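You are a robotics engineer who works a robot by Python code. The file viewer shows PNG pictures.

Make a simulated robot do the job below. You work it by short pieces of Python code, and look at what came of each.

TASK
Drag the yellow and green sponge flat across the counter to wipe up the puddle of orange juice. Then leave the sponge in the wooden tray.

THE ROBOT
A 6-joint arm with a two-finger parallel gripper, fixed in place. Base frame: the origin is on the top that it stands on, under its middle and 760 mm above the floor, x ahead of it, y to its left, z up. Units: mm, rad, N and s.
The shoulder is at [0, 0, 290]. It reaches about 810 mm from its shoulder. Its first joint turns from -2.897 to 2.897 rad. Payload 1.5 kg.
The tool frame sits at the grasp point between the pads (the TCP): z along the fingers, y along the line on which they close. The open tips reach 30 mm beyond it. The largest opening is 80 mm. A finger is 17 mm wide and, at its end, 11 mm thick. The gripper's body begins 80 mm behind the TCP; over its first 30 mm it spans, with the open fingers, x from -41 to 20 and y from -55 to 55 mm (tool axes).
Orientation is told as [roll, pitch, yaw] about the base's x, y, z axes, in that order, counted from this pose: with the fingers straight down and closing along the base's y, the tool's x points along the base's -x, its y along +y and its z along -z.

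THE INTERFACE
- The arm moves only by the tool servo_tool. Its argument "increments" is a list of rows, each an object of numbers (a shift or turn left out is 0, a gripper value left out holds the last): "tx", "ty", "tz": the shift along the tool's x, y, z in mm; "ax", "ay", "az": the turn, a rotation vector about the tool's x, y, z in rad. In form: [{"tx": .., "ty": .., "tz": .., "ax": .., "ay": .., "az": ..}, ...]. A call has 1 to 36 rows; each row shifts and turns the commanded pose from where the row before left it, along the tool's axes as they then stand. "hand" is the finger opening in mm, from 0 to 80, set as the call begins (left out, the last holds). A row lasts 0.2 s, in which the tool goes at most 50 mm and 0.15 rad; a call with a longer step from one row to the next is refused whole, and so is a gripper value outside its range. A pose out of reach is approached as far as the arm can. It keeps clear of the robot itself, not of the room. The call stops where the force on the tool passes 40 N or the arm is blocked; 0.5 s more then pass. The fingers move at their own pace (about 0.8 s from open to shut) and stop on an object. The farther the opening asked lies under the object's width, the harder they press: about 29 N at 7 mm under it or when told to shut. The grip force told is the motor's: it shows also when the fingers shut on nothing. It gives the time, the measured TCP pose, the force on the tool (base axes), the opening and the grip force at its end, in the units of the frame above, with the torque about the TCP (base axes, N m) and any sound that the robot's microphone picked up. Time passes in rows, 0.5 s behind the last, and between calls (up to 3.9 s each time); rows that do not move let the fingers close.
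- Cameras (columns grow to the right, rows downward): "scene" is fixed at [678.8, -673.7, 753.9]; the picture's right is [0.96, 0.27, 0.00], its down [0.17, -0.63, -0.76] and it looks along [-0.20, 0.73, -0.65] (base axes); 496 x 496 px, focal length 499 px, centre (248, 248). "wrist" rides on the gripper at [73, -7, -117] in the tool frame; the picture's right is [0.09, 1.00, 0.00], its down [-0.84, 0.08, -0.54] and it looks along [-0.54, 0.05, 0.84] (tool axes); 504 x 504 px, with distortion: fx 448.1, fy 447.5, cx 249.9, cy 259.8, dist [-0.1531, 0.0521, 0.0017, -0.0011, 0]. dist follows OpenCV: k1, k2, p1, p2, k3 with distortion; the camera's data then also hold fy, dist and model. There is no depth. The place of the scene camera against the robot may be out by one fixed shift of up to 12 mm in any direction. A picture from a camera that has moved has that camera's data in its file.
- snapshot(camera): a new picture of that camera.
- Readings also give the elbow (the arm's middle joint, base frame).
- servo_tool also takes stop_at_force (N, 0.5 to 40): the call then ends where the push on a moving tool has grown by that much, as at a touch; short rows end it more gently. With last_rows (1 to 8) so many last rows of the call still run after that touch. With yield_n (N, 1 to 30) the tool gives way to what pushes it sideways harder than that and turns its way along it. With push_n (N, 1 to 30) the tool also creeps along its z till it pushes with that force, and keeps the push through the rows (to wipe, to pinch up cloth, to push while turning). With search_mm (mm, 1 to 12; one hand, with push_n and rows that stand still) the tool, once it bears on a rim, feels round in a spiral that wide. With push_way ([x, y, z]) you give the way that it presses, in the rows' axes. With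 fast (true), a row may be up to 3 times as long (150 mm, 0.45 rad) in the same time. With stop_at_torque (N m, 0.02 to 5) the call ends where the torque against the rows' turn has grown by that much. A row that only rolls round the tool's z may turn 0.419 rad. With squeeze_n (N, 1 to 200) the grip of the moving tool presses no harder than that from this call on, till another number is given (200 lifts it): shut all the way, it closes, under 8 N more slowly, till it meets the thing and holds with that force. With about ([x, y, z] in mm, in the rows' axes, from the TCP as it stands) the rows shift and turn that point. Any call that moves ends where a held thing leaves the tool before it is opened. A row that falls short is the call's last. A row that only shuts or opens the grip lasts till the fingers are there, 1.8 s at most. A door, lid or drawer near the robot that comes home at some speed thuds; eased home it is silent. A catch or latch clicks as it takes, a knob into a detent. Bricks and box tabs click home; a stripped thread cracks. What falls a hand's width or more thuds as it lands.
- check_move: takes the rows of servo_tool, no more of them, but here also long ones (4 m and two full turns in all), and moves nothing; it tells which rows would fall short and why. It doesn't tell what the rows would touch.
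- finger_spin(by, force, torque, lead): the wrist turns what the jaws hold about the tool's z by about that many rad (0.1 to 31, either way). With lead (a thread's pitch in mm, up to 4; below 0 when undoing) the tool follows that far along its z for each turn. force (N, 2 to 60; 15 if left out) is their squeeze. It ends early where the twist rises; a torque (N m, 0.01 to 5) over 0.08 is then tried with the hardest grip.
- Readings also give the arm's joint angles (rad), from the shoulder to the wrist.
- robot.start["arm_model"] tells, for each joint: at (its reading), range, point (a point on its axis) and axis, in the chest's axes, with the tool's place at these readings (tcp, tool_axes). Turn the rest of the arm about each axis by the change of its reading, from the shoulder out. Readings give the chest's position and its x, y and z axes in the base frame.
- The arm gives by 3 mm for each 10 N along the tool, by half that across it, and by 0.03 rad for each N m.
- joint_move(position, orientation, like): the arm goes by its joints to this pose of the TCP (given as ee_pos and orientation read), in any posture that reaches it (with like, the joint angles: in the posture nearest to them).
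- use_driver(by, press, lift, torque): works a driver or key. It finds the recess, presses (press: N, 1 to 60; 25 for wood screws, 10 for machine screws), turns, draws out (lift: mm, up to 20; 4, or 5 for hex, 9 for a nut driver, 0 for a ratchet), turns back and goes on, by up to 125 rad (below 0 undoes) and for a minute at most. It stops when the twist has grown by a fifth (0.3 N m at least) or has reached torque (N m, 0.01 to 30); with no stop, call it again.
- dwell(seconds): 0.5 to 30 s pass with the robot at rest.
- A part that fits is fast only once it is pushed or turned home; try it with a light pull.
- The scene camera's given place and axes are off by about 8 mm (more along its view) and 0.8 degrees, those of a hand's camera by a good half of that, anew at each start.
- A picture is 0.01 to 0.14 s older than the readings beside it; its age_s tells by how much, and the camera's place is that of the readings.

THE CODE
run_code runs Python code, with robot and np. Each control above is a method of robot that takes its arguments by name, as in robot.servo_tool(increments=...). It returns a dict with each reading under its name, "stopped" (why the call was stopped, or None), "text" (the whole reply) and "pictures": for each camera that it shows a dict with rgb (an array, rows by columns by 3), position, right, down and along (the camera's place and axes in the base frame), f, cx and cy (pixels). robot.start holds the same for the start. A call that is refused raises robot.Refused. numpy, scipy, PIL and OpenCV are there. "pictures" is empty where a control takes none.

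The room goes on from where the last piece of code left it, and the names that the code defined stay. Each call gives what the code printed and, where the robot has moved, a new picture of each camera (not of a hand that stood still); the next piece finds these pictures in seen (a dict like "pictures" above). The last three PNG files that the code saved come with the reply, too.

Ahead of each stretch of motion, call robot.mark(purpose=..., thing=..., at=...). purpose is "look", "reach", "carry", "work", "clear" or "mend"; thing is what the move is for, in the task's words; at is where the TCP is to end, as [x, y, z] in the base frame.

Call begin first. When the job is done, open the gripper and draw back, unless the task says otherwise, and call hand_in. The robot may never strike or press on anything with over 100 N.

Request:
begin()

```text
The code runs in /workdir/runs/start0.
time: 0.0
ee_pos: [291.7, -302.0, 267.8]
orientation: [-0.001, 0.001, 0.001]
wrist_force: [0.0, -0.9, -0.5]
moment: [-0.02, -0.02, 0.0]
width: 80.1
grip_force: 0.0
joint angles: [0.803, 0.4, 0.0, 1.499, -0.426, 1.475, -1.23]
elbow: [101.3, -102.9, 553.8]
chest position: [0.7, 0.3, 289.4]
chest axes: [[1.0, 0.0, 0.0], [0.0, 1.0, 0.0], [0.0, 0.0, 1.0]]
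at 0 s; pictures: scene, wrist
```

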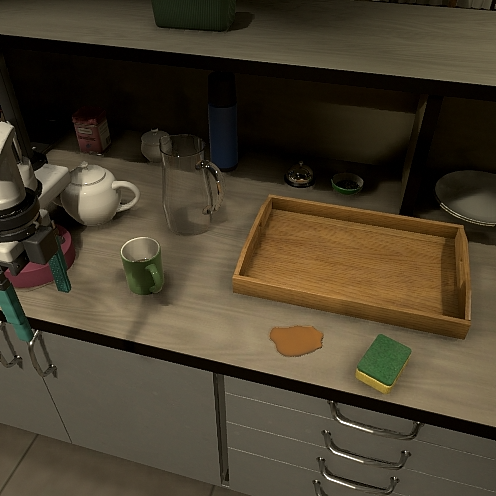

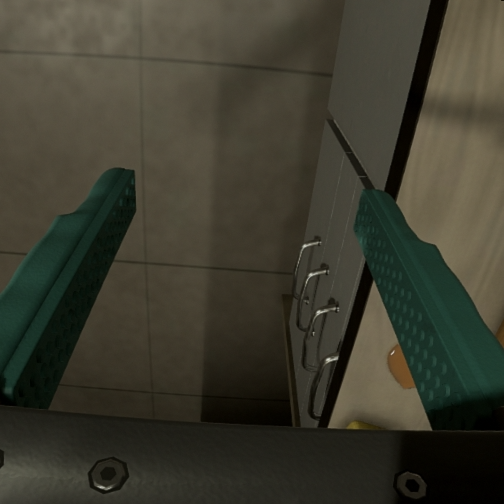

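```python
from PIL import Image
import cv2
s=robot.start
print({k:v for k,v in s.items() if k not in('pictures',)})
for c,p in s['pictures'].items():
    print(c,{k:v for k,v in p.items() if k!='rgb'})
p=s['pictures']['scene']
Image.fromarray(p['rgb']).resize((1488,1488),Image.LANCZOS).save('a.png')
Image.fromarray(p['rgb'][300:420,250:430]).resize((1440,960),Image.BICUBIC).save('b.png')
Image.fromarray(s['pictures']['wrist']['rgb']).resize((1260,1260),Image.LANCZOS).save('c.png')
```

```text
{'stopped': None, 'text': 'time: 0.0\nee_pos: [291.7, -302.0, 267.8]\norientation: [-0.001, 0.001, 0.001]\nwrist_force: [0.0, -0.9, -0.5]\nmoment: [-0.02, -0.02, 0.0]\nwidth: 80.1\ngrip_force: 0.0\njoint angles: [0.803, 0.4, 0.0, 1.499, -0.426, 1.475, -1.23]\nelbow: [101.3, -102.9, 553.8]\nchest position: [0.7, 0.3, 289.4]\nchest axes: [[1.0, 0.0, 0.0], [0.0, 1.0, 0.0], [0.0, 0.0, 1.0]]', 'time': 0.0, 'ee_pos': [291.7, -302.0, 267.8], 'orientation': [-0.001, 0.001, 0.001], 'wrist_force': [0.0, -0.9, -0.5], 'moment': [-0.02, -0.02, 0.0], 'width': 80.1, 'grip_force': 0.0, 'joint angles': [0.803, 0.4, 0.0, 1.499, -0.426, 1.475, -1.23], 'elbow': [101.3, -102.9, 553.8], 'chest position': [0.7, 0.3, 289.4], 'chest axes': [[1.0, 0.0, 0.0], [0.0, 1.0, 0.0], [0.0, 0.0, 1.0]], 'arm_model': {'at': [0.80338, 0.39933, 0.0, 1.49924, -0.42638, 1.4748, -1.22958], 'range': [[-2.86234, 2.86234], [-1.46608, 2.05949], [0.0, 0.0], [0.03491, 2.56563], [-2.86234, 2.86234], [-2.86234, 2.86234], [-3.00197, 3.00197]], 'point': [[0.0, 0.0, -100.0], [0.0, 0.0, 0.0], [24.3, -25.2, 83.0], [100.2, -103.8, 264.8], [165.8, -171.8, 264.3], [290.9, -301.6, 203.0], [291.0, -301.6, 133.0]], 'axis': [[0.0, 0.0, -1.0], [0.7197, 0.6943, 0.0], [0.0, 0.0, 0.0], [0.7197, 0.6943, 0.0], [0.6573, -0.6814, -0.3219], [0.8162, 0.2896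, -0.5], [0.0002, 0.0, -1.0]], 'slides': [False, False, False, False, False, False, False], 'tcp': [291.0, -301.6, -22.0], 'tool_axes': [[-1.0, 0.0002, -0.0002], [0.0002, 1.0, 0.0], [0.0002, 0.0, -1.0]]}}
scene {'position': array([ 678.8, -673.7,  753.9]), 'right': array([0.9635, 0.2676, 0.    ]), 'down': array([ 0.1746, -0.6288, -0.7577]), 'along': array([-0.2028,  0.7301, -0.6526]), 'f': 499.1, 'cx': 248.0, 'cy': 248.0, 'age_s': 0.055}
wrist {'position': array([ 219.3, -308.2,  386. ]), 'right': array([-9.210e-02,  9.958e-01,  4.000e-04]), 'down': array([0.8363, 0.0771, 0.5427]), 'along': array([ 0.5405,  0.0503, -0.8399]), 'f': 448.1, 'cx': 249.9, 'cy': 259.8, 'fy': 447.5, 'dist': array([-0.1531,  0.0521,  0.0017, -0.0011,  0.    ]), 'model': 'radial', 'age_s': 0.031}
at 0 s; pictures: a.png, b.png, c.png
```

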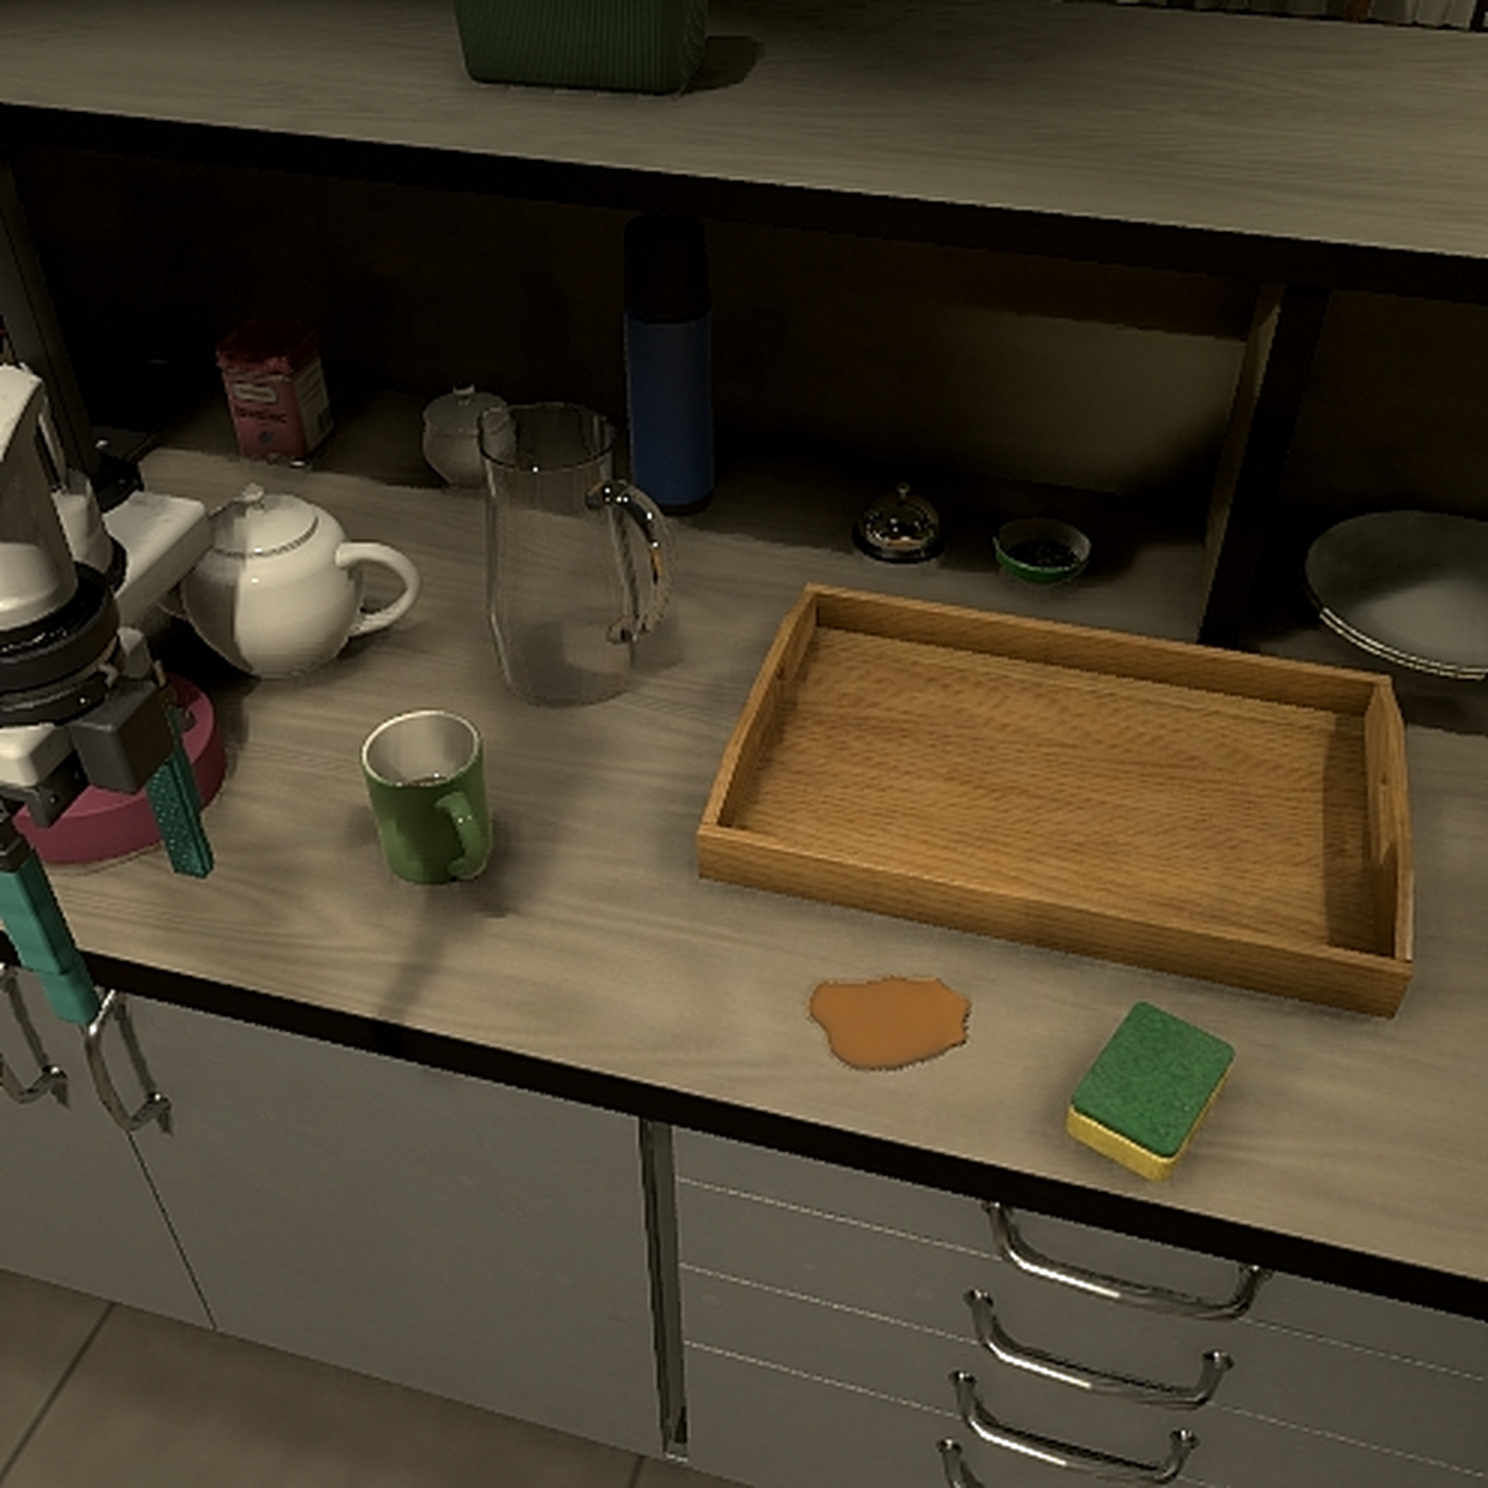

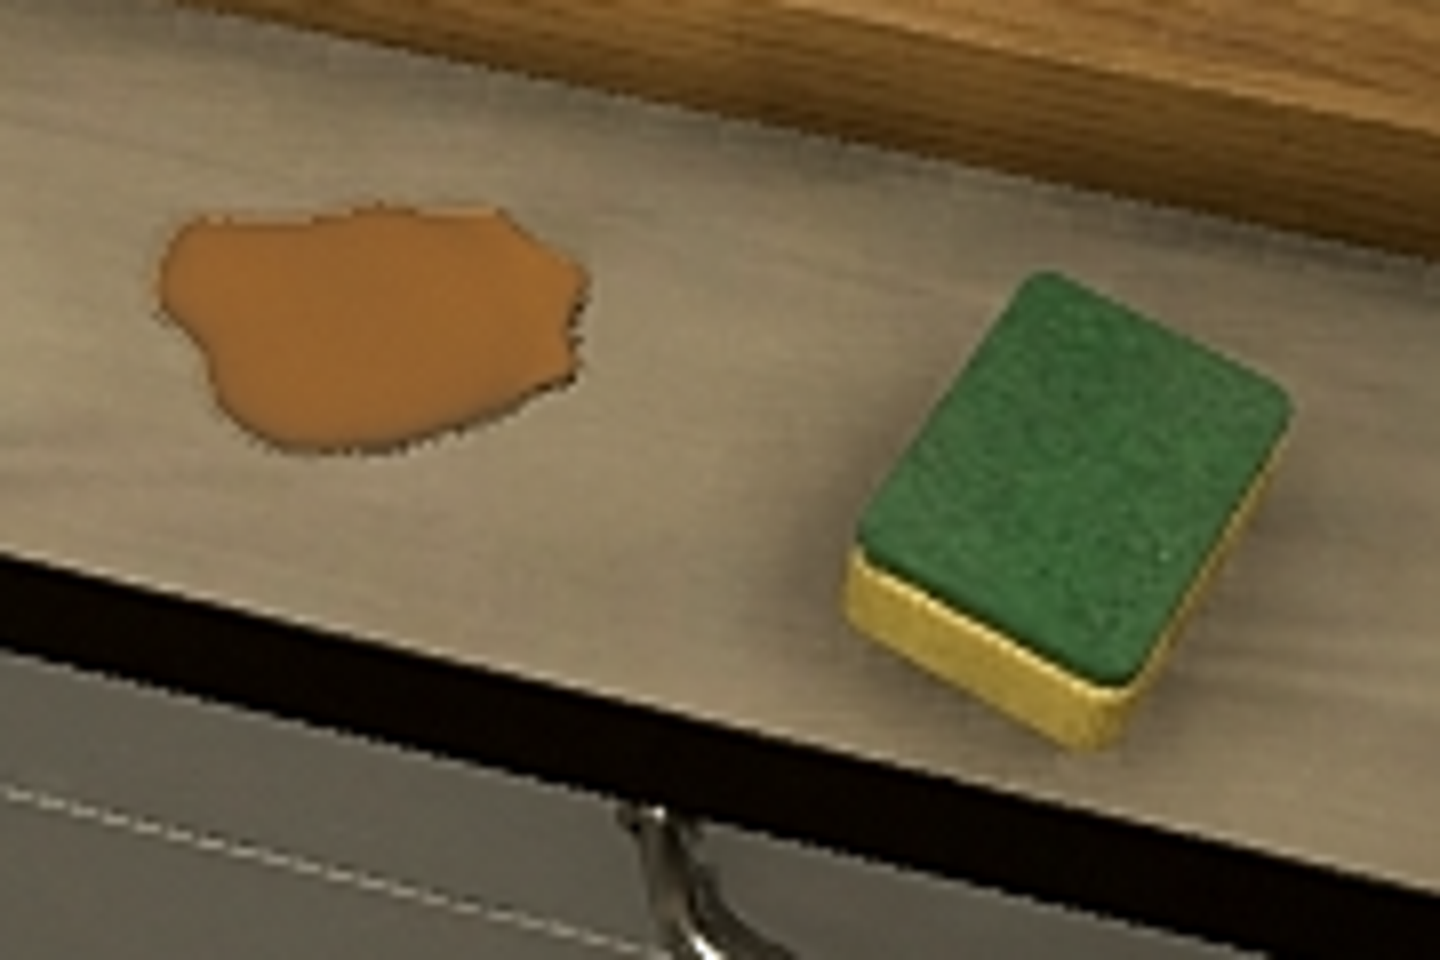

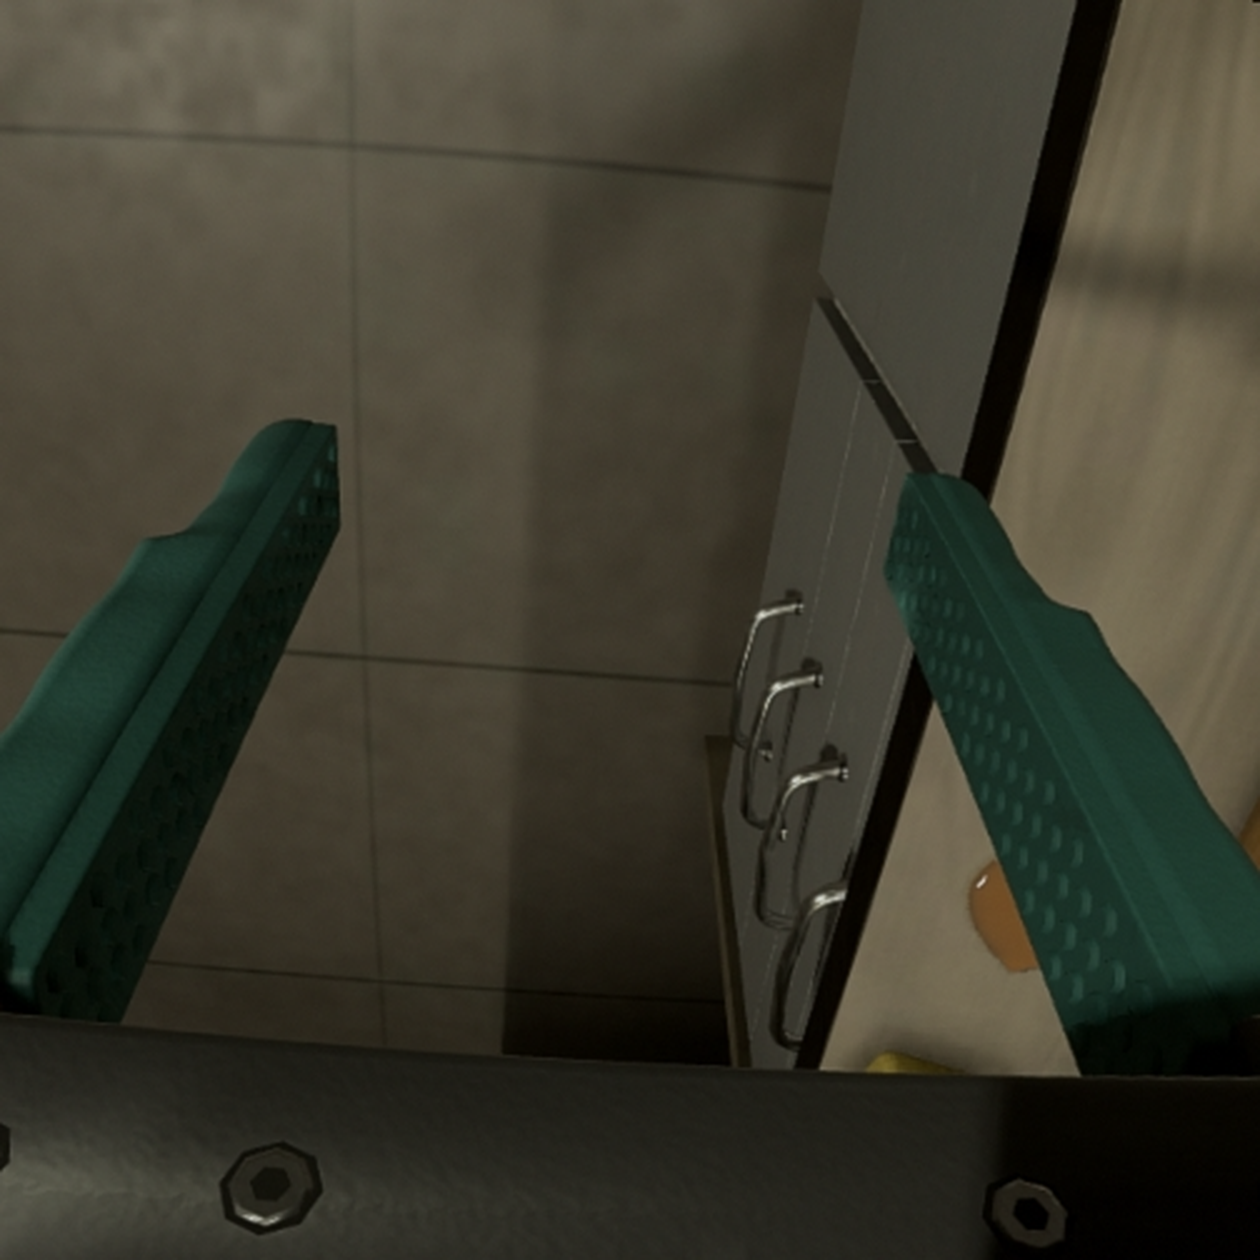

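```python
from scipy.spatial.transform import Rotation as Rot
def ray(p,u,v):
    if 'dist' in p:
        K=np.array([[p['f'],0,p['cx']],[0,p['fy'],p['cy']],[0,0,1]])
        x,y=cv2.undistortPointsIter(np.array([[[u,v]]],float),K,np.array(p['dist']),None,None,(3,100,1e-9))[0,0]
    else:
        x,y=(u-p['cx'])/p['f'],(v-p['cy'])/p['f']
    d=x*np.array(p['right'])+y*np.array(p['down'])+np.array(p['along'])
    return np.array(p['position']),d/np.linalg.norm(d)
def onz(p,u,v,z=0):
    o,d=ray(p,u,v); return o+d*(z-o[2])/d[2]
def proj(p,P):
    q=np.array(P,float)-p['position']; c=np.array([q@p['right'],q@p['down'],q@p['along']])
    if 'dist' in p:
        K=np.array([[p['f'],0,p['cx']],[0,p['fy'],p['cy']],[0,0,1]])
        return cv2.projectPoints(c[None],np.zeros(3),np.zeros(3),K,np.array(p['dist']))[0][0,0]
    return np.array([p['cx']+p['f']*c[0]/c[2],p['cy']+p['f']*c[1]/c[2]])
def tri(rs):
    A=np.zeros((3,3));b=np.zeros(3)
    for o,d in rs:
        M=np.eye(3)-np.outer(d,d);A+=M;b+=M@o
    P=np.linalg.solve(A,b)
    return P,[np.linalg.norm(np.cross(P-o,d)) for o,d in rs]
np.set_printoptions(precision=1,suppress=True)
S0=s['pictures']['scene'];W0=s['pictures']['wrist']
def b(u,v): return 250+u/8,300+v/8
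print('sponge top')
for uv in [(1035,258),(1305,395),(1125,698),(848,540)]:
    print(onz(S0,*b(*uv),30),onz(S0,*b(*uv),0))
print('sponge bottom')
for uv in [(838,615),(1105,765)]: print(onz(S0,*b(*uv),0))
print('puddle')
for uv in [(160,285),(200,215),(380,205),(500,210),(588,275),(575,378),(400,450),(290,450),(215,395)]: print(onz(S0,*b(*uv),0))
print('edge')
for uv in [(0,553),(1440,892)]: print(onz(S0,*b(*uv),0))
print(onz(S0,90/3,955/3,0))
print('tray bottom')
for uv in [(700,876),(1396,1017)]: print(onz(S0,uv[0]/3,uv[1]/3,0))
print('tray top')
for uv in [(699,828),(1412,965),(1390,678),(808,585)]: print(onz(S0,uv[0]/3,uv[1]/3,40))
print('mug',onz(S0,432/3,850/3),'pitcher',onz(S0,565/3,665/3))
print('wrist edge')
for uv in [(1120,5),(995,490),(822,1068)]: print(onz(W0,uv[0]/2.5,uv[1]/2.5,0))
print('wrist puddle')
for uv in [(970,900),(1010,970),(885,1053)]: print(onz(W0,uv[0]/2.5,uv[1]/2.5,0))
for y in (-40,40): print(proj(S0,[291.7,-302+y,237.8])*3,proj(W0,[291.7,-302+y,237.8])*2.5)
print(proj(S0,[0,0,0])*3)
```

```text
sponge top
[753.3 -29.7  30. ] [756.4  -3.    0. ]
[814.7 -53.5  30. ] [820.4 -27.8   0. ]
[ 780.4 -144.9   30. ] [ 784.6 -123.     0. ]
[ 720.  -120.4   30. ] [721.7 -97.5  -0. ]
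sponge bottom
[ 721.8 -118.2    0. ]
[ 781.4 -141.2    0. ]
puddle
[554.4 -67.7   0. ]
[558.7 -43.9   0. ]
[600.4 -29.    0. ]
[629.  -22.7   0. ]
[653.  -37.1   0. ]
[654.9 -68.7   0. ]
[ 619.2 -100.1    0. ]
[ 594.7 -106.9    0. ]
[574.5 -96.1   0. ]
edge
[ 537.7 -152.2    0. ]
[ 851.  -153.4    0. ]
[  84.1 -152.9    0. ]
tray bottom
[452.7  25.1   0. ]
[915.8  24.2  -0. ]
tray top
[450.8  31.6  40. ]
[914.9  33.   40. ]
[915.4 333.1  40. ]
[454.  334.9  40. ]
mug [261.2  -1.4   0. ] pitcher [276.1 226.2   0. ]
wrist edge
[ 210.3 -151.     0. ]
[ 382.  -150.5    0. ]
[ 735.2 -149.4    0. ]
wrist puddle
[ 598.3 -102.2    0. ]
[647.8 -66.1   0. ]
[ 719.7 -116.7    0. ]
[  96.8 1005.6] [348.6 496.2]
[194.4 879.1] [887.  540.8]
[111.5 782.8]
at 0 s; pictures: none, as the robot has not moved
```

```python
R0=np.diag([-1.,1,-1])
def Rof(o): return Rot.from_euler('xyz',o).as_matrix()@R0
def row(P1,R1,P2,R2):
    t=R1.T@(np.array(P2,float)-P1); a=Rot.from_matrix(R1.T@R2).as_rotvec()
    return dict(tx=float(t[0]),ty=float(t[1]),tz=float(t[2]),ax=float(a[0]),ay=float(a[1]),az=float(a[2]))
Pc=np.array(s['ee_pos']);Rc=Rof(s['orientation'])
for P,o in [([767,-87,40],[0,0,1.2]),([767,-87,40],[0,0,-1.94]),([605,-62,40],[0,0,0]),([560,-62,40],[0,0,0]),([700,-80,40],[0,-0.8,0])]:
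    r=robot.check_move(increments=[row(Pc,Rc,P,Rof(o))])
    print(P,o,r['text'],'\n')
print(r)
```

```text
[767, -87, 40] [0, 0, 1.2] would fall short: row 1 (row 1: the arm is stretched; short by 260.0 mm and 0.559 rad; no clear posture reaches the last pose from here) 

[767, -87, 40] [0, 0, -1.94] would fall short: row 1 (row 1: the arm is stretched; short by 261.0 mm and 0.89 rad; no clear posture reaches the last pose from here) 

[605, -62, 40] [0, 0, 0] would fall short: row 1 (row 1: the arm is stretched; short by 39.0 mm and 0.0 rad; no clear posture reaches the last pose from here; it does with the tool turned by [0.0, -0.524, 0.0] rad about the base axes) 

[560, -62, 40] [0, 0, 0] every row is in reach 

[700, -80, 40] [0, -0.8, 0] every row is in reach 

{'stopped': None, 'text': 'every row is in reach', 'every row is in reach': '', 'pictures': {}}
at 0 s; pictures: scene, wrist
```

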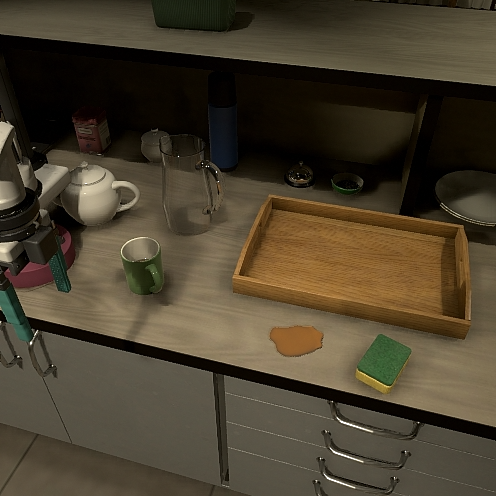

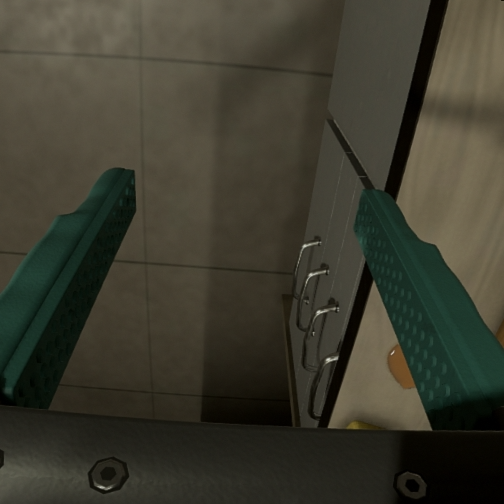

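```python
am=s['arm_model']
AT=np.array(am['at']);PT=np.array(am['point'])+[0,0,290];AX=np.array(am['axis']);RG=np.array(am['range'])
T0=np.array(am['tcp'])+[0,0,290];RT0=np.array(am['tool_axes']).T
IDX=[0,1,3,4,5,6]
def fk(q,full=False):
    R=np.eye(3);t=np.zeros(3);pts=[]
    for i in IDX:
        pts.append(R@PT[i]+t)
        Ri=Rot.from_rotvec(AX[i]/np.linalg.norm(AX[i])*(q[i]-AT[i])).as_matrix()
        t=R@(PT[i]-Ri@PT[i])+t;R=R@Ri
    return (R@T0+t,R@RT0,pts) if full else (R@T0+t,R@RT0)
from scipy.optimize import least_squares
def ik(P,R,q0):
    def f(x):
        q=np.zeros(7);q[IDX]=x;p,r=fk(q)
        return np.r_[p-P,200*Rot.from_matrix(r@R.T).as_rotvec(),0.02*(x-np.array(q0)[IDX])]
    o=least_squares(f,np.array(q0)[IDX]);q=np.zeros(7);q[IDX]=o.x
    return q,np.linalg.norm(o.fun[:6])
def Rh(yaw,inc,roll=0):
    # heading yaw (deg), fingers inc deg below the horizontal, roll about the fingers
    return Rot.from_euler('z',yaw,degrees=True).as_matrix()@Rot.from_euler('y',-(90-inc),degrees=True).as_matrix()@R0@Rot.from_euler('z',roll,degrees=True).as_matrix()
az=-6.5;u=np.array([np.cos(np.radians(az)),np.sin(np.radians(az)),0])
for inc in (25,30,35,40,45,60,90):
    R=Rh(az,inc);z=30+8.5*np.cos(np.radians(inc))+30*np.sin(np.radians(inc))
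    Pm=u*(520+225*np.cos(np.radians(inc+10 if inc<80 else inc)))+[0,0,z+60];Rm=Rh(az,min(90,inc+10))
    lo,hi=500+225*np.cos(np.radians(inc)),600+225*np.cos(np.radians(inc))
    for k in range(7):
        m=(lo+hi)/2
        r=robot.check_move(increments=[row(Pc,Rc,Pm,Rm),row(Pm,Rm,u*m+[0,0,z],R)])
        if r['text'].startswith('every'): lo=m
        else: hi=m;tx=r['text']
    P=u*lo+[0,0,z];W=P-225*R[:,2]
    tip=P+R@[8.5,0,30]
    print(inc,round(lo,1),'wrist dist',round(np.linalg.norm(W-[0,0,290]),1),'tip edge',tip,round(np.hypot(*tip[:2]),1),np.round(ik(P,R,[0.1,1.4,0,0.7,0,0.3,0])[0],2).tolist(),tx[:110])
```

```text
25 703.9 wrist dist 520.5 tip edge [722.8 -82.4  30. ] 727.5 [0.11, 1.3, 0.0, 1.14, 0.13, -0.51, 0.13] would fall short: row 1, 2 (row 1: joint 4 at its end (1 is at the shoulder); short by 11.0 mm and 0.017 rad; 
30 767.5 wrist dist 586.2 tip edge [784.2 -89.3  30. ] 789.2 [0.11, 1.69, 0.0, 0.21, -0.06, 0.23, -0.06] would fall short: row 2 (row 2: the arm is stretched; short by 4.0 mm and 0.0 rad; no clear posture reaches th
35 760.9 wrist dist 586.4 tip edge [775.6 -88.4  30. ] 780.6 [0.11, 1.66, 0.0, 0.21, -0.09, 0.36, -0.09] would fall short: row 2 (row 2: the arm is stretched; short by 4.0 mm and 0.0 rad; no clear posture reaches th
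40 752.0 wrist dist 586.6 tip edge [764.6 -87.1  30. ] 769.6 [0.11, 1.63, 0.0, 0.21, -0.13, 0.5, -0.13] would fall short: row 2 (row 2: the arm is stretched; short by 5.0 mm and 0.0 rad; no clear posture reaches th
45 739.6 wrist dist 585.1 tip edge [749.9 -85.4  30. ] 754.8 [0.11, 1.6, 0.0, 0.21, -0.16, 0.63, -0.16] would fall short: row 2 (row 2: the arm is stretched; short by 3.0 mm and 0.0 rad; no clear posture reaches th
60 697.7 wrist dist 586.2 tip edge [700.8 -79.8  30. ] 705.3 [0.11, 1.53, 0.0, 0.21, -0.27, 1.02, -0.27] would fall short: row 2 (row 2: the arm is stretched; short by 5.0 mm and 0.0 rad; no clear posture reaches th
90 585.9 wrist dist 586.0 tip edge [573.7 -65.4  30. ] 577.4 [0.11, 1.48, 0.0, 0.21, -0.54, 1.74, -0.54] would fall short: row 2 (row 2: the arm is stretched; short by 4.0 mm and 0.0 rad; no clear posture reaches th
at 0 s; pictures: scene, wrist
```

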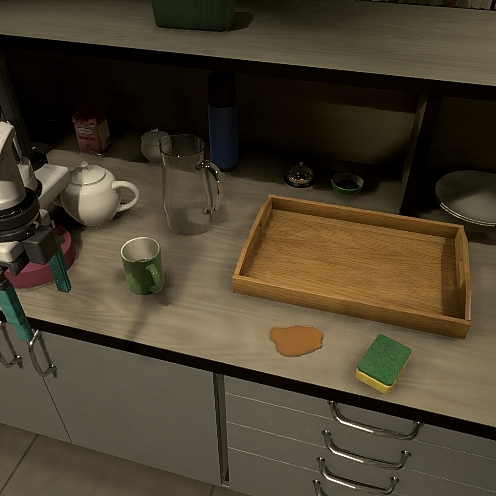

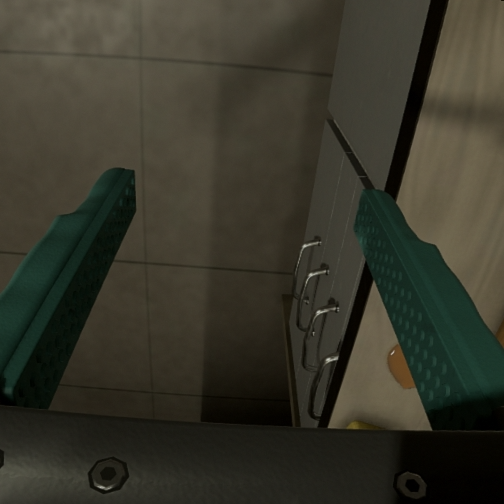

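```python
from scipy.interpolate import CubicSpline, PchipInterpolator
def rows_from(poses):
    return [row(*poses[i],*poses[i+1]) for i in range(len(poses)-1)]
def lim(rows):
    return max(np.linalg.norm([r['tx'],r['ty'],r['tz']]) for r in rows),max(np.linalg.norm([r['ax'],r['ay'],r['az']]) for r in rows)
def ease(n,a=0.25):
    t=(np.arange(n)+0.5)/n; v=np.minimum(1,np.minimum(t,1-t)/a); c=np.r_[0,np.cumsum(v)]; return c/c[-1]
def bez(pts,t):
    p=np.array(pts,float)
    while len(p)>1: p=p[:-1]*(1-t)+p[1:]*t
    return p[0]
def cur(r): return np.array(r['ee_pos'],float),Rof(r['orientation'])
def qpath(poses,q):
    out=[]
    for P,R in poses:
        q,e=ik(P,R,q);out.append(np.r_[q[IDX],e])
    return np.array(out)
poses=[(Pc,Rc)]
for t in ease(14)[1:]:
    P=bez([Pc,[470,-210,265],[645,-100,165]],t)
    poses.append((P,Rh(-7*t,90-38*t)))
rows=rows_from(poses);print(lim(rows))
with np.printoptions(precision=2): print(qpath(poses,AT))
ck=robot.check_move(increments=rows);print(ck['text'])
if ck['text'].startswith('every'):
    robot.mark(purpose='reach',thing='yellow and green sponge',at=[747,-85,54])
    r=robot.servo_tool(increments=rows,hand=36);print(r['text'])
    S1=r['pictures'].get('scene');W1=r['pictures'].get('wrist')
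```

```text
(np.float64(41.98403313212317), np.float64(0.06379273967788733))
[[ 0.8   0.4   1.5  -0.43  1.48 -1.23  0.  ]
 [ 0.79  0.4   1.49 -0.42  1.47 -1.22  0.  ]
 [ 0.77  0.41  1.49 -0.39  1.44 -1.18  0.  ]
 [ 0.72  0.41  1.49 -0.34  1.39 -1.12  0.  ]
 [ 0.66  0.43  1.49 -0.27  1.31 -1.04  0.  ]
 [ 0.6   0.45  1.48 -0.21  1.22 -0.95  0.  ]
 [ 0.53  0.48  1.47 -0.15  1.12 -0.86  0.  ]
 [ 0.47  0.52  1.45 -0.1   1.02 -0.77  0.  ]
 [ 0.41  0.57  1.43 -0.06  0.9  -0.68  0.  ]
 [ 0.35  0.63  1.4  -0.02  0.79 -0.59  0.  ]
 [ 0.29  0.7   1.35 -0.    0.68 -0.49  0.  ]
 [ 0.23  0.78  1.29 -0.01  0.58 -0.38  0.  ]
 [ 0.19  0.85  1.23 -0.03  0.51 -0.29  0.  ]
 [ 0.17  0.89  1.18 -0.05  0.48 -0.23  0.  ]
 [ 0.16  0.91  1.17 -0.06  0.47 -0.21  0.  ]]
every row is in reach
time: 3.2
ee_pos: [644.9, -100.3, 166.1]
orientation: [0.004, -0.659, -0.127]
wrist_force: [-0.5, 0.3, 0.8]
moment: [-0.01, 0.01, 0.03]
width: 36.2
grip_force: 0.1
joint angles: [0.162, 0.906, 0.0, 1.164, -0.056, 0.478, -0.209]
elbow: [251.7, -39.5, 450.6]
joints allow a turn about the tool's z of: [3.142, -2.793]
chest position: [0.7, 0.3, 289.4]
chest axes: [[1.0, 0.0, 0.0], [0.0, 1.0, 0.0], [0.0, 0.0, 1.0]]
at 3 s; pictures: scene, wrist
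```

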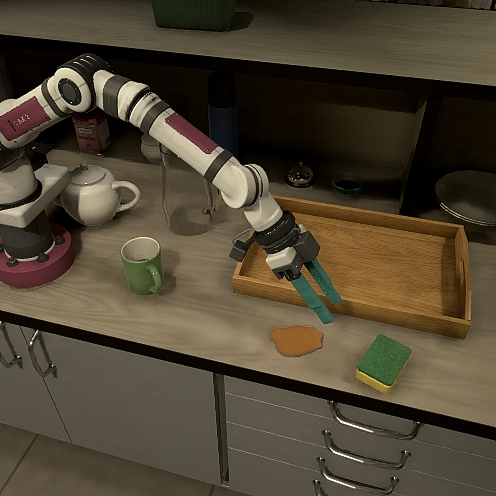

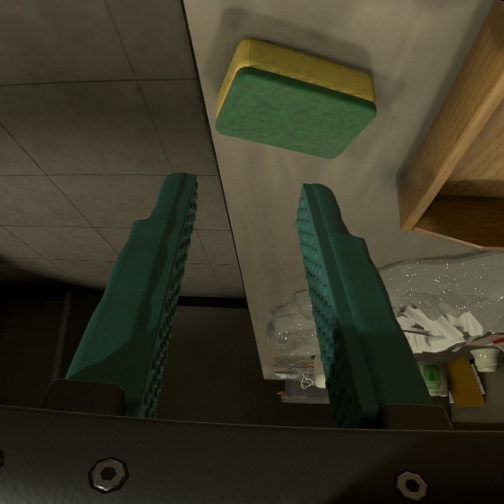

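```python
S1=seen['scene'];W1=seen['wrist'];r1=r
def crop(p,x0,y0,x1,y1,k,name,pts=(),g=1.0):
    im=cv2.resize(np.ascontiguousarray(p['rgb'][y0:y1,x0:x1]),None,fx=k,fy=k,interpolation=cv2.INTER_CUBIC)
    im=(255*(im/255.)**g).astype(np.uint8)
    for P in pts:
        u,v=proj(p,P);cv2.circle(im,(int((u-x0)*k),int((v-y0)*k)),4,(255,0,0),-1)
    Image.fromarray(im).save(name)
P1,R1=cur(r)
crop(W1,200,20,400,180,7,'a.png')
crop(S1,200,150,370,340,7,'b.png',[P1+R1@np.array(x) for x in ([73,-7,-117],[8.5,18,30],[-8.5,18,30],[8.5,-18,30],[-8.5,-18,30],[0,0,-225])],0.7)
```

```text
at 3 s; pictures: a.png, b.png
```

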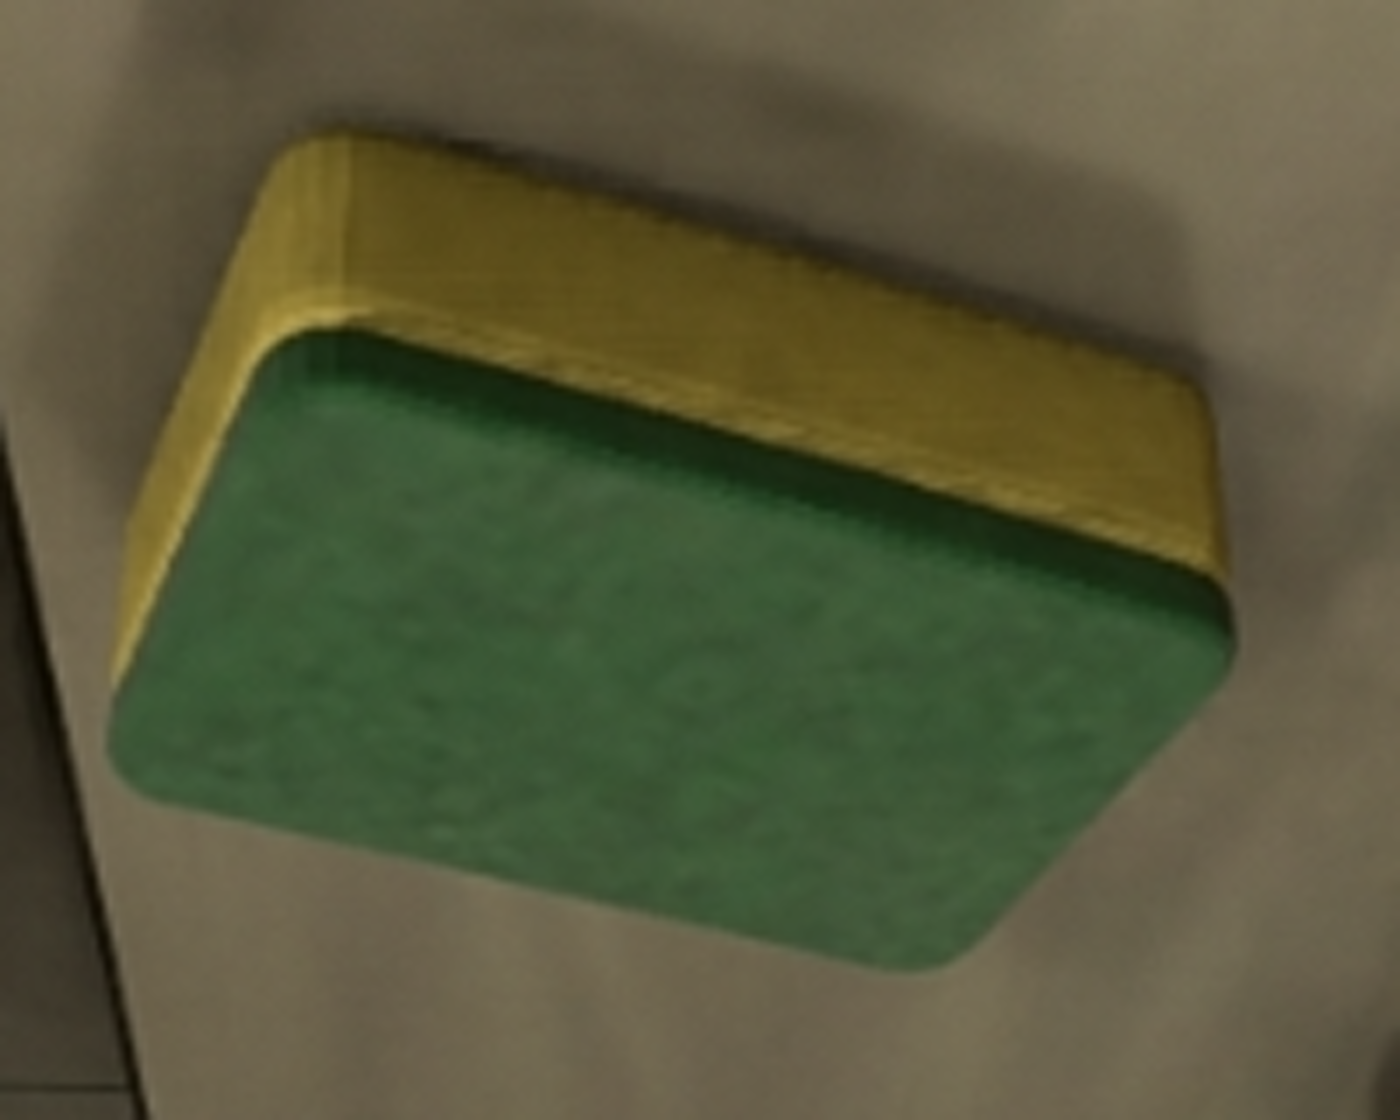

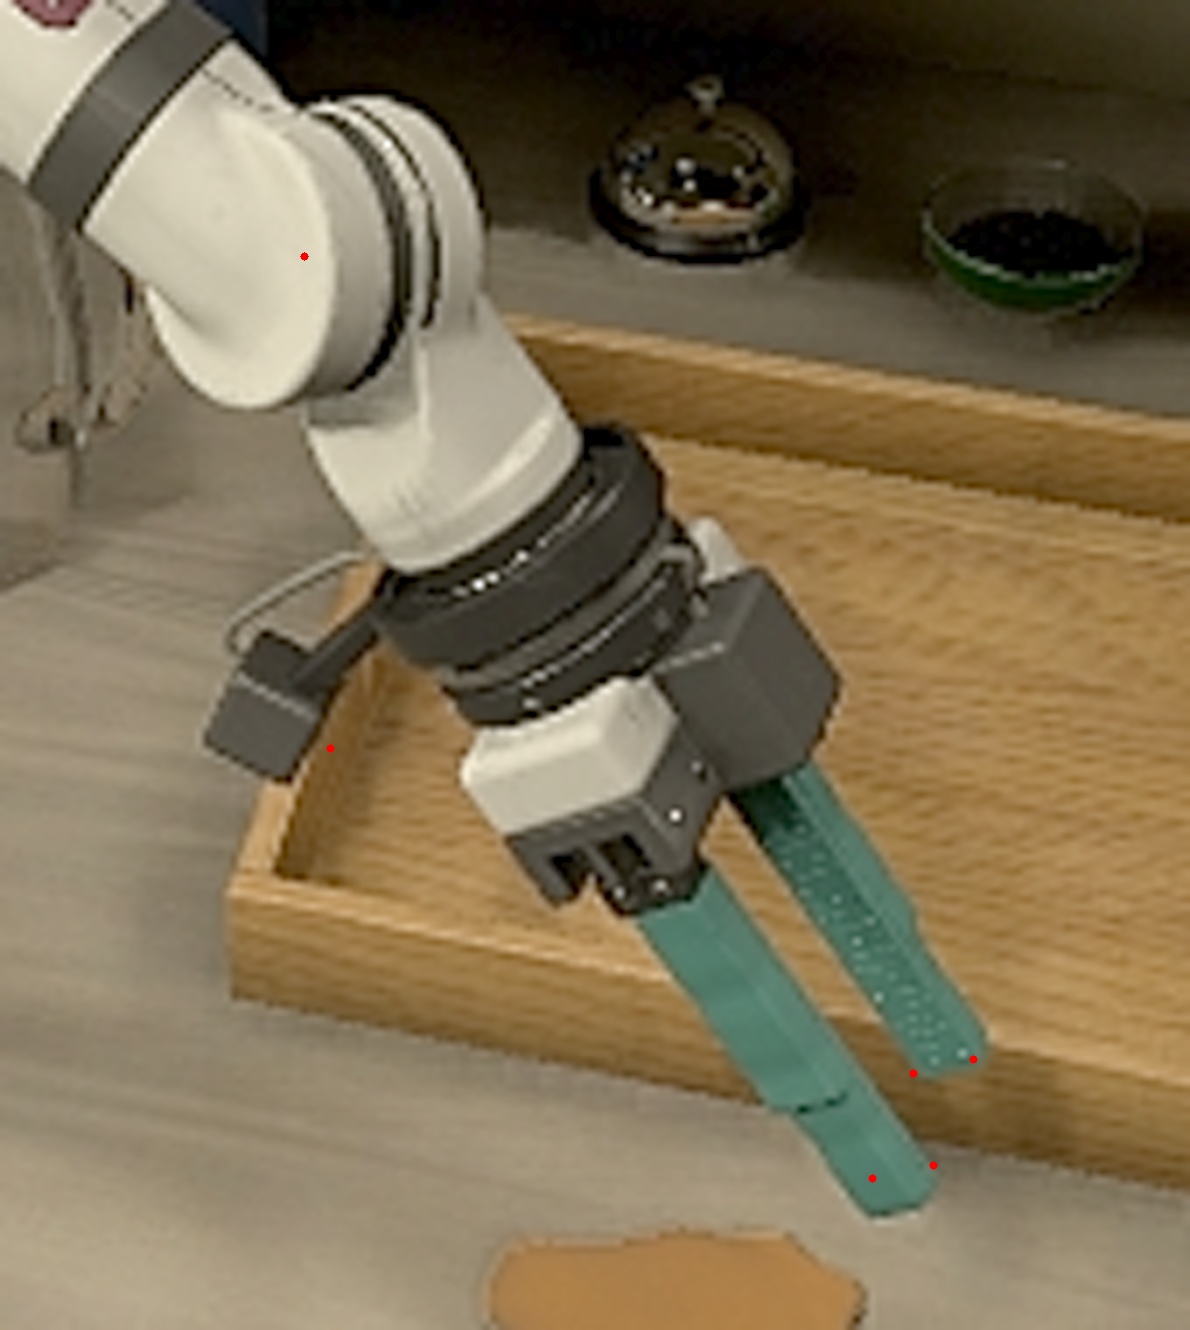

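```python
def w(u,v): return 200+u/7,20+v/7
pairs=[((1035,258),(1260,640)),((1305,395),(945,985)),((1125,698),(88,785)),((848,540),(262,360))]
C=[]
for a,c in pairs:
    P,e=tri([ray(S0,*b(*a)),ray(W1,*w(*c))]);C.append(P);print(P,np.round(e,1),onz(W1,*w(*c),30))
C=np.array(C);print(C.mean(0),[np.linalg.norm(C[i]-C[i-1]).round(1) for i in range(4)])
print('bottom',onz(W1,*w(295,112),0),onz(W1,*w(1210,375),0))
TIP=np.array([8.5,0,30])
def tp(tip,inc,yaw=None):
    if yaw is None: yaw=np.degrees(np.arctan2(tip[1],tip[0]))
    R=Rh(yaw,inc);return np.array(tip,float)-R@TIP,R
q=np.array(r['joint angles'])
for tip,inc in [([765,-87,45],34),([765,-87,30],34),([765,-87,24],34),([765,-87,24],33),([720,-74,30],45),([690,-66,30],52),([600,-65,30],72),([510,-65,30],85)]:
    P,R=tp(tip,inc);q,e=ik(P,R,q)
    print(tip,inc,P,np.linalg.norm(P-225*R[:,2]-[0,0,290]).round(1),np.round(q,2).tolist(),'cam',P+R@[73,-7,-117],P+R@[97,-7,-125])
```

```text
[753.2 -27.9  26.3] [1.2 1.2] [747.2 -30.2  30. ]
[815.4 -50.1  25.1] [0.6 0.6] [806.9 -51.6  30. ]
[ 781.  -141.2   24.7] [0.2 0.2] [ 773.4 -139.9   30. ]
[ 719.7 -118.1   25.7] [0.9 0.9] [ 714. -118.   30.]
[767.3 -84.3  25.4] [np.float64(96.2), np.float64(66.1), np.float64(97.3), np.float64(65.5)]
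bottom [ 715.6 -117.1    0. ] [745.8 -33.    0. ]
[765, -87, 45] 34 [745.  -84.7  68.8] 571.3 [0.11, 1.44, 0.0, 0.61, -0.03, 0.13, -0.03] cam [607.3 -76.1  73.7] [587.4 -73.8  58.3]
[765, -87, 30] 34 [745.  -84.7  53.8] 574.0 [0.11, 1.49, 0.0, 0.56, -0.03, 0.13, -0.03] cam [607.3 -76.1  58.7] [587.4 -73.8  43.3]
[765, -87, 24] 34 [745.  -84.7  47.8] 575.2 [0.11, 1.51, 0.0, 0.54, -0.03, 0.13, -0.03] cam [607.3 -76.1  52.7] [587.4 -73.8  37.3]
[765, -87, 24] 33 [744.6 -84.7  47.5] 573.4 [0.11, 1.5, 0.0, 0.57, -0.02, 0.08, -0.02] cam [606.8 -76.1  50. ] [587.2 -73.8  34.2]
[720, -74, 30] 45 [704.9 -72.4  57.2] 554.4 [0.1, 1.3, 0.0, 0.84, -0.06, 0.25, -0.06] cam [570.5 -65.7  88.3] [548.  -63.4  77. ]
[690, -66, 30] 52 [678.3 -64.9  58.9] 545.5 [0.1, 1.22, 0.0, 0.93, -0.1, 0.38, -0.1] cam [548.6 -59.5 106.1] [524.9 -57.2  97.7]
[600, -65, 30] 72 [598.8 -64.9  61.2] 533.0 [0.11, 1.1, 0.0, 1.04, -0.21, 0.8, -0.21] cam [493.1 -60.5 149.9] [467.9 -57.7 150.1]
[510, -65, 30] 85 [515.8 -65.7  60.6] 500.4 [0.13, 0.96, 0.0, 1.29, -0.25, 0.94, -0.25] cam [432.7 -62.2 170.8] [408.3 -59.1 176.7]
at 3 s; pictures: none, as the robot has not moved
```

```python
P1,R1=cur(r)
P2,R2=tp([766,-85,40],34)
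dR=Rot.from_matrix(R1.T@R2).as_rotvec()
poses=[(P1,R1)]+[(bez([P1,[735,-87,120],P2],t),R1@Rot.from_rotvec(dR*t).as_matrix()) for t in ease(7)[1:]]
rows=rows_from(poses)
down=rows_from([(P2-[0,0,4*i],R2) for i in range(6)])
ck=robot.check_move(increments=rows+down);print(ck['text'],lim(rows))
if ck['text'].startswith('every'):
    robot.mark(purpose='reach',thing='yellow and green sponge',at=[746,-83,51])
    r=robot.servo_tool(increments=rows);print(r['text'])
    if not r['stopped']:
        r=robot.servo_tool(increments=down,stop_at_force=2.5);print(r['text'])
    P,R=cur(r);print('tip',P+R@TIP)
```

```text
every row is in reach (np.float64(31.2614139519826), np.float64(0.060290915298776324))
time: 5.0
ee_pos: [745.4, -81.5, 63.2]
orientation: [-0.006, -0.981, -0.106]
wrist_force: [-0.8, -0.2, 0.0]
moment: [0.01, 0.01, -0.01]
width: 36.2
grip_force: 0.1
joint angles: [0.106, 1.459, 0.0, 0.6, -0.077, 0.115, 0.019]
elbow: [299.1, -31.2, 292.1]
joints allow a turn about the tool's z of: [3.142, -3.142]
chest position: [0.7, 0.3, 289.4]
chest axes: [[1.0, 0.0, 0.0], [0.0, 1.0, 0.0], [0.0, 0.0, 1.0]]
time: 6.4
ee_pos: [745.8, -82.7, 53.5]
orientation: [-0.004, -0.983, -0.106]
wrist_force: [-0.6, -0.1, 1.4]
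moment: [-0.01, -0.08, -0.03]
width: 36.2
grip_force: 0.2
joint angles: [0.11, 1.499, 0.0, 0.552, -0.049, 0.126, -0.016]
elbow: [299.9, -32.2, 281.9]
joints allow a turn about the tool's z of: [3.142, -2.967]
chest position: [0.7, 0.3, 289.4]
chest axes: [[1.0, 0.0, 0.0], [0.0, 1.0, 0.0], [0.0, 0.0, 1.0]]
stopped in row 5: the force on the tool changed by as much as was asked; the commanded pose now lies on the row's line, as far along as the tool got
tip [765.9 -85.   29.8]
at 6 s; pictures: scene, wrist
```

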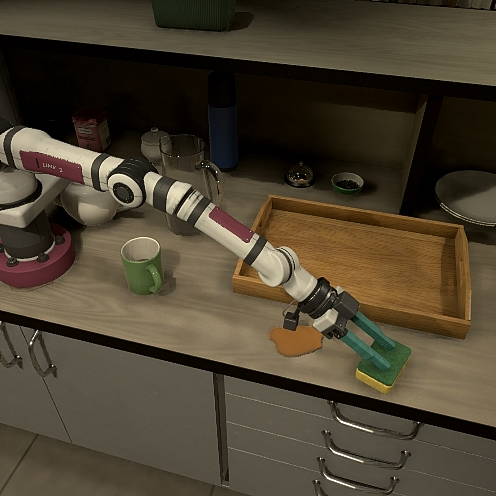

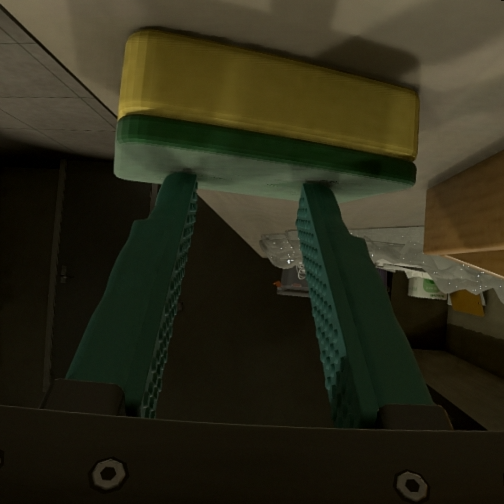

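```python
P1,R1=cur(r);t1=P1+R1@TIP
t2=np.array([730,-75,t1[2]])
poses=[(P1,R1),(P1,R1),(P1,R1)]+[tp(t1+(t2-t1)*t,33.7+(42-33.7)*t,-6) for t in ease(6)[1:]]
rows=rows_from(poses)
robot.mark(purpose='work',thing='yellow and green sponge',at=poses[-1][0].round(0).tolist())
r=robot.servo_tool(increments=rows,push_n=6,push_way=(R1.T@[0,0,-1]).tolist());print(r['text'])
P,R=cur(r);print('tip',P+R@TIP)
```

```text
time: 8.4
ee_pos: [715.6, -74.5, 54.2]
orientation: [-0.002, -0.846, -0.102]
wrist_force: [3.1, -1.3, 4.6]
moment: [-0.01, -0.11, 0.0]
width: 36.2
grip_force: 0.0
joint angles: [0.103, 1.34, 0.0, 0.801, -0.066, 0.18, -0.023]
elbow: [297.4, -29.2, 327.9]
joints allow a turn about the tool's z of: [3.142, -2.967]
chest position: [0.7, 0.3, 289.4]
chest axes: [[1.0, 0.0, 0.0001], [0.0, 1.0, 0.0], [-0.0001, 0.0, 1.0]]
tip [732.3 -76.3  27.9]
at 8 s; pictures: scene, wrist
```

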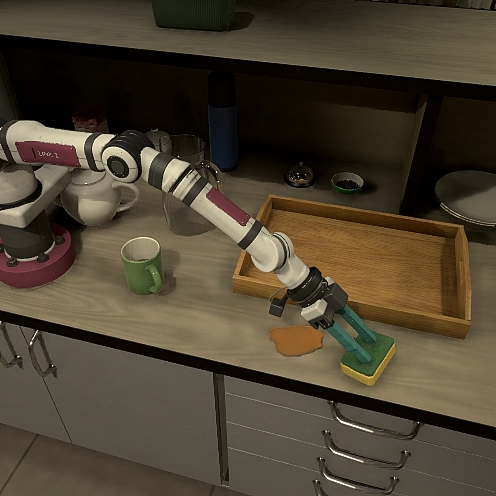

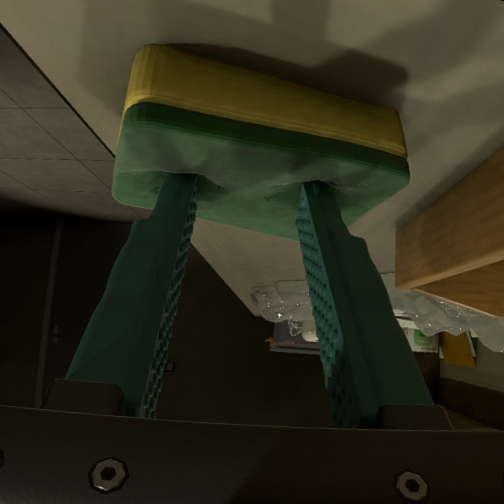

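```python
S2=seen['scene'];W2=seen['wrist']
def green(p,roi=(200,290,440,420),z=28):
    hsv=cv2.cvtColor(p['rgb'],cv2.COLOR_RGB2HSV)
    m=((hsv[...,0]>45)&(hsv[...,0]<72)&(hsv[...,1]>90)).astype(np.uint8)
    mm=np.zeros_like(m);mm[roi[1]:roi[3],roi[0]:roi[2]]=m[roi[1]:roi[3],roi[0]:roi[2]]
    mm=cv2.morphologyEx(mm,cv2.MORPH_OPEN,np.ones((3,3),np.uint8))
    pts=np.array([onz(p,u+.5,v+.5,z)[:2] for v,u in zip(*np.nonzero(mm))],np.float32)
    return cv2.minAreaRect(pts)
print(green(S0),green(S2))
crop(S2,250,280,430,410,8,'a.png',[P+R@TIP],0.8)
crop(W2,60,10,460,270,3,'b.png',[],0.7)
```

```text
((767.0184936523438, -86.20174407958984), (94.14827728271484, 62.493804931640625), 69.08487701416016) ((736.7272338867188, -75.72244262695312), (101.00408172607422, 57.75472640991211), 68.61316680908203)
at 8 s; pictures: a.png, b.png
```

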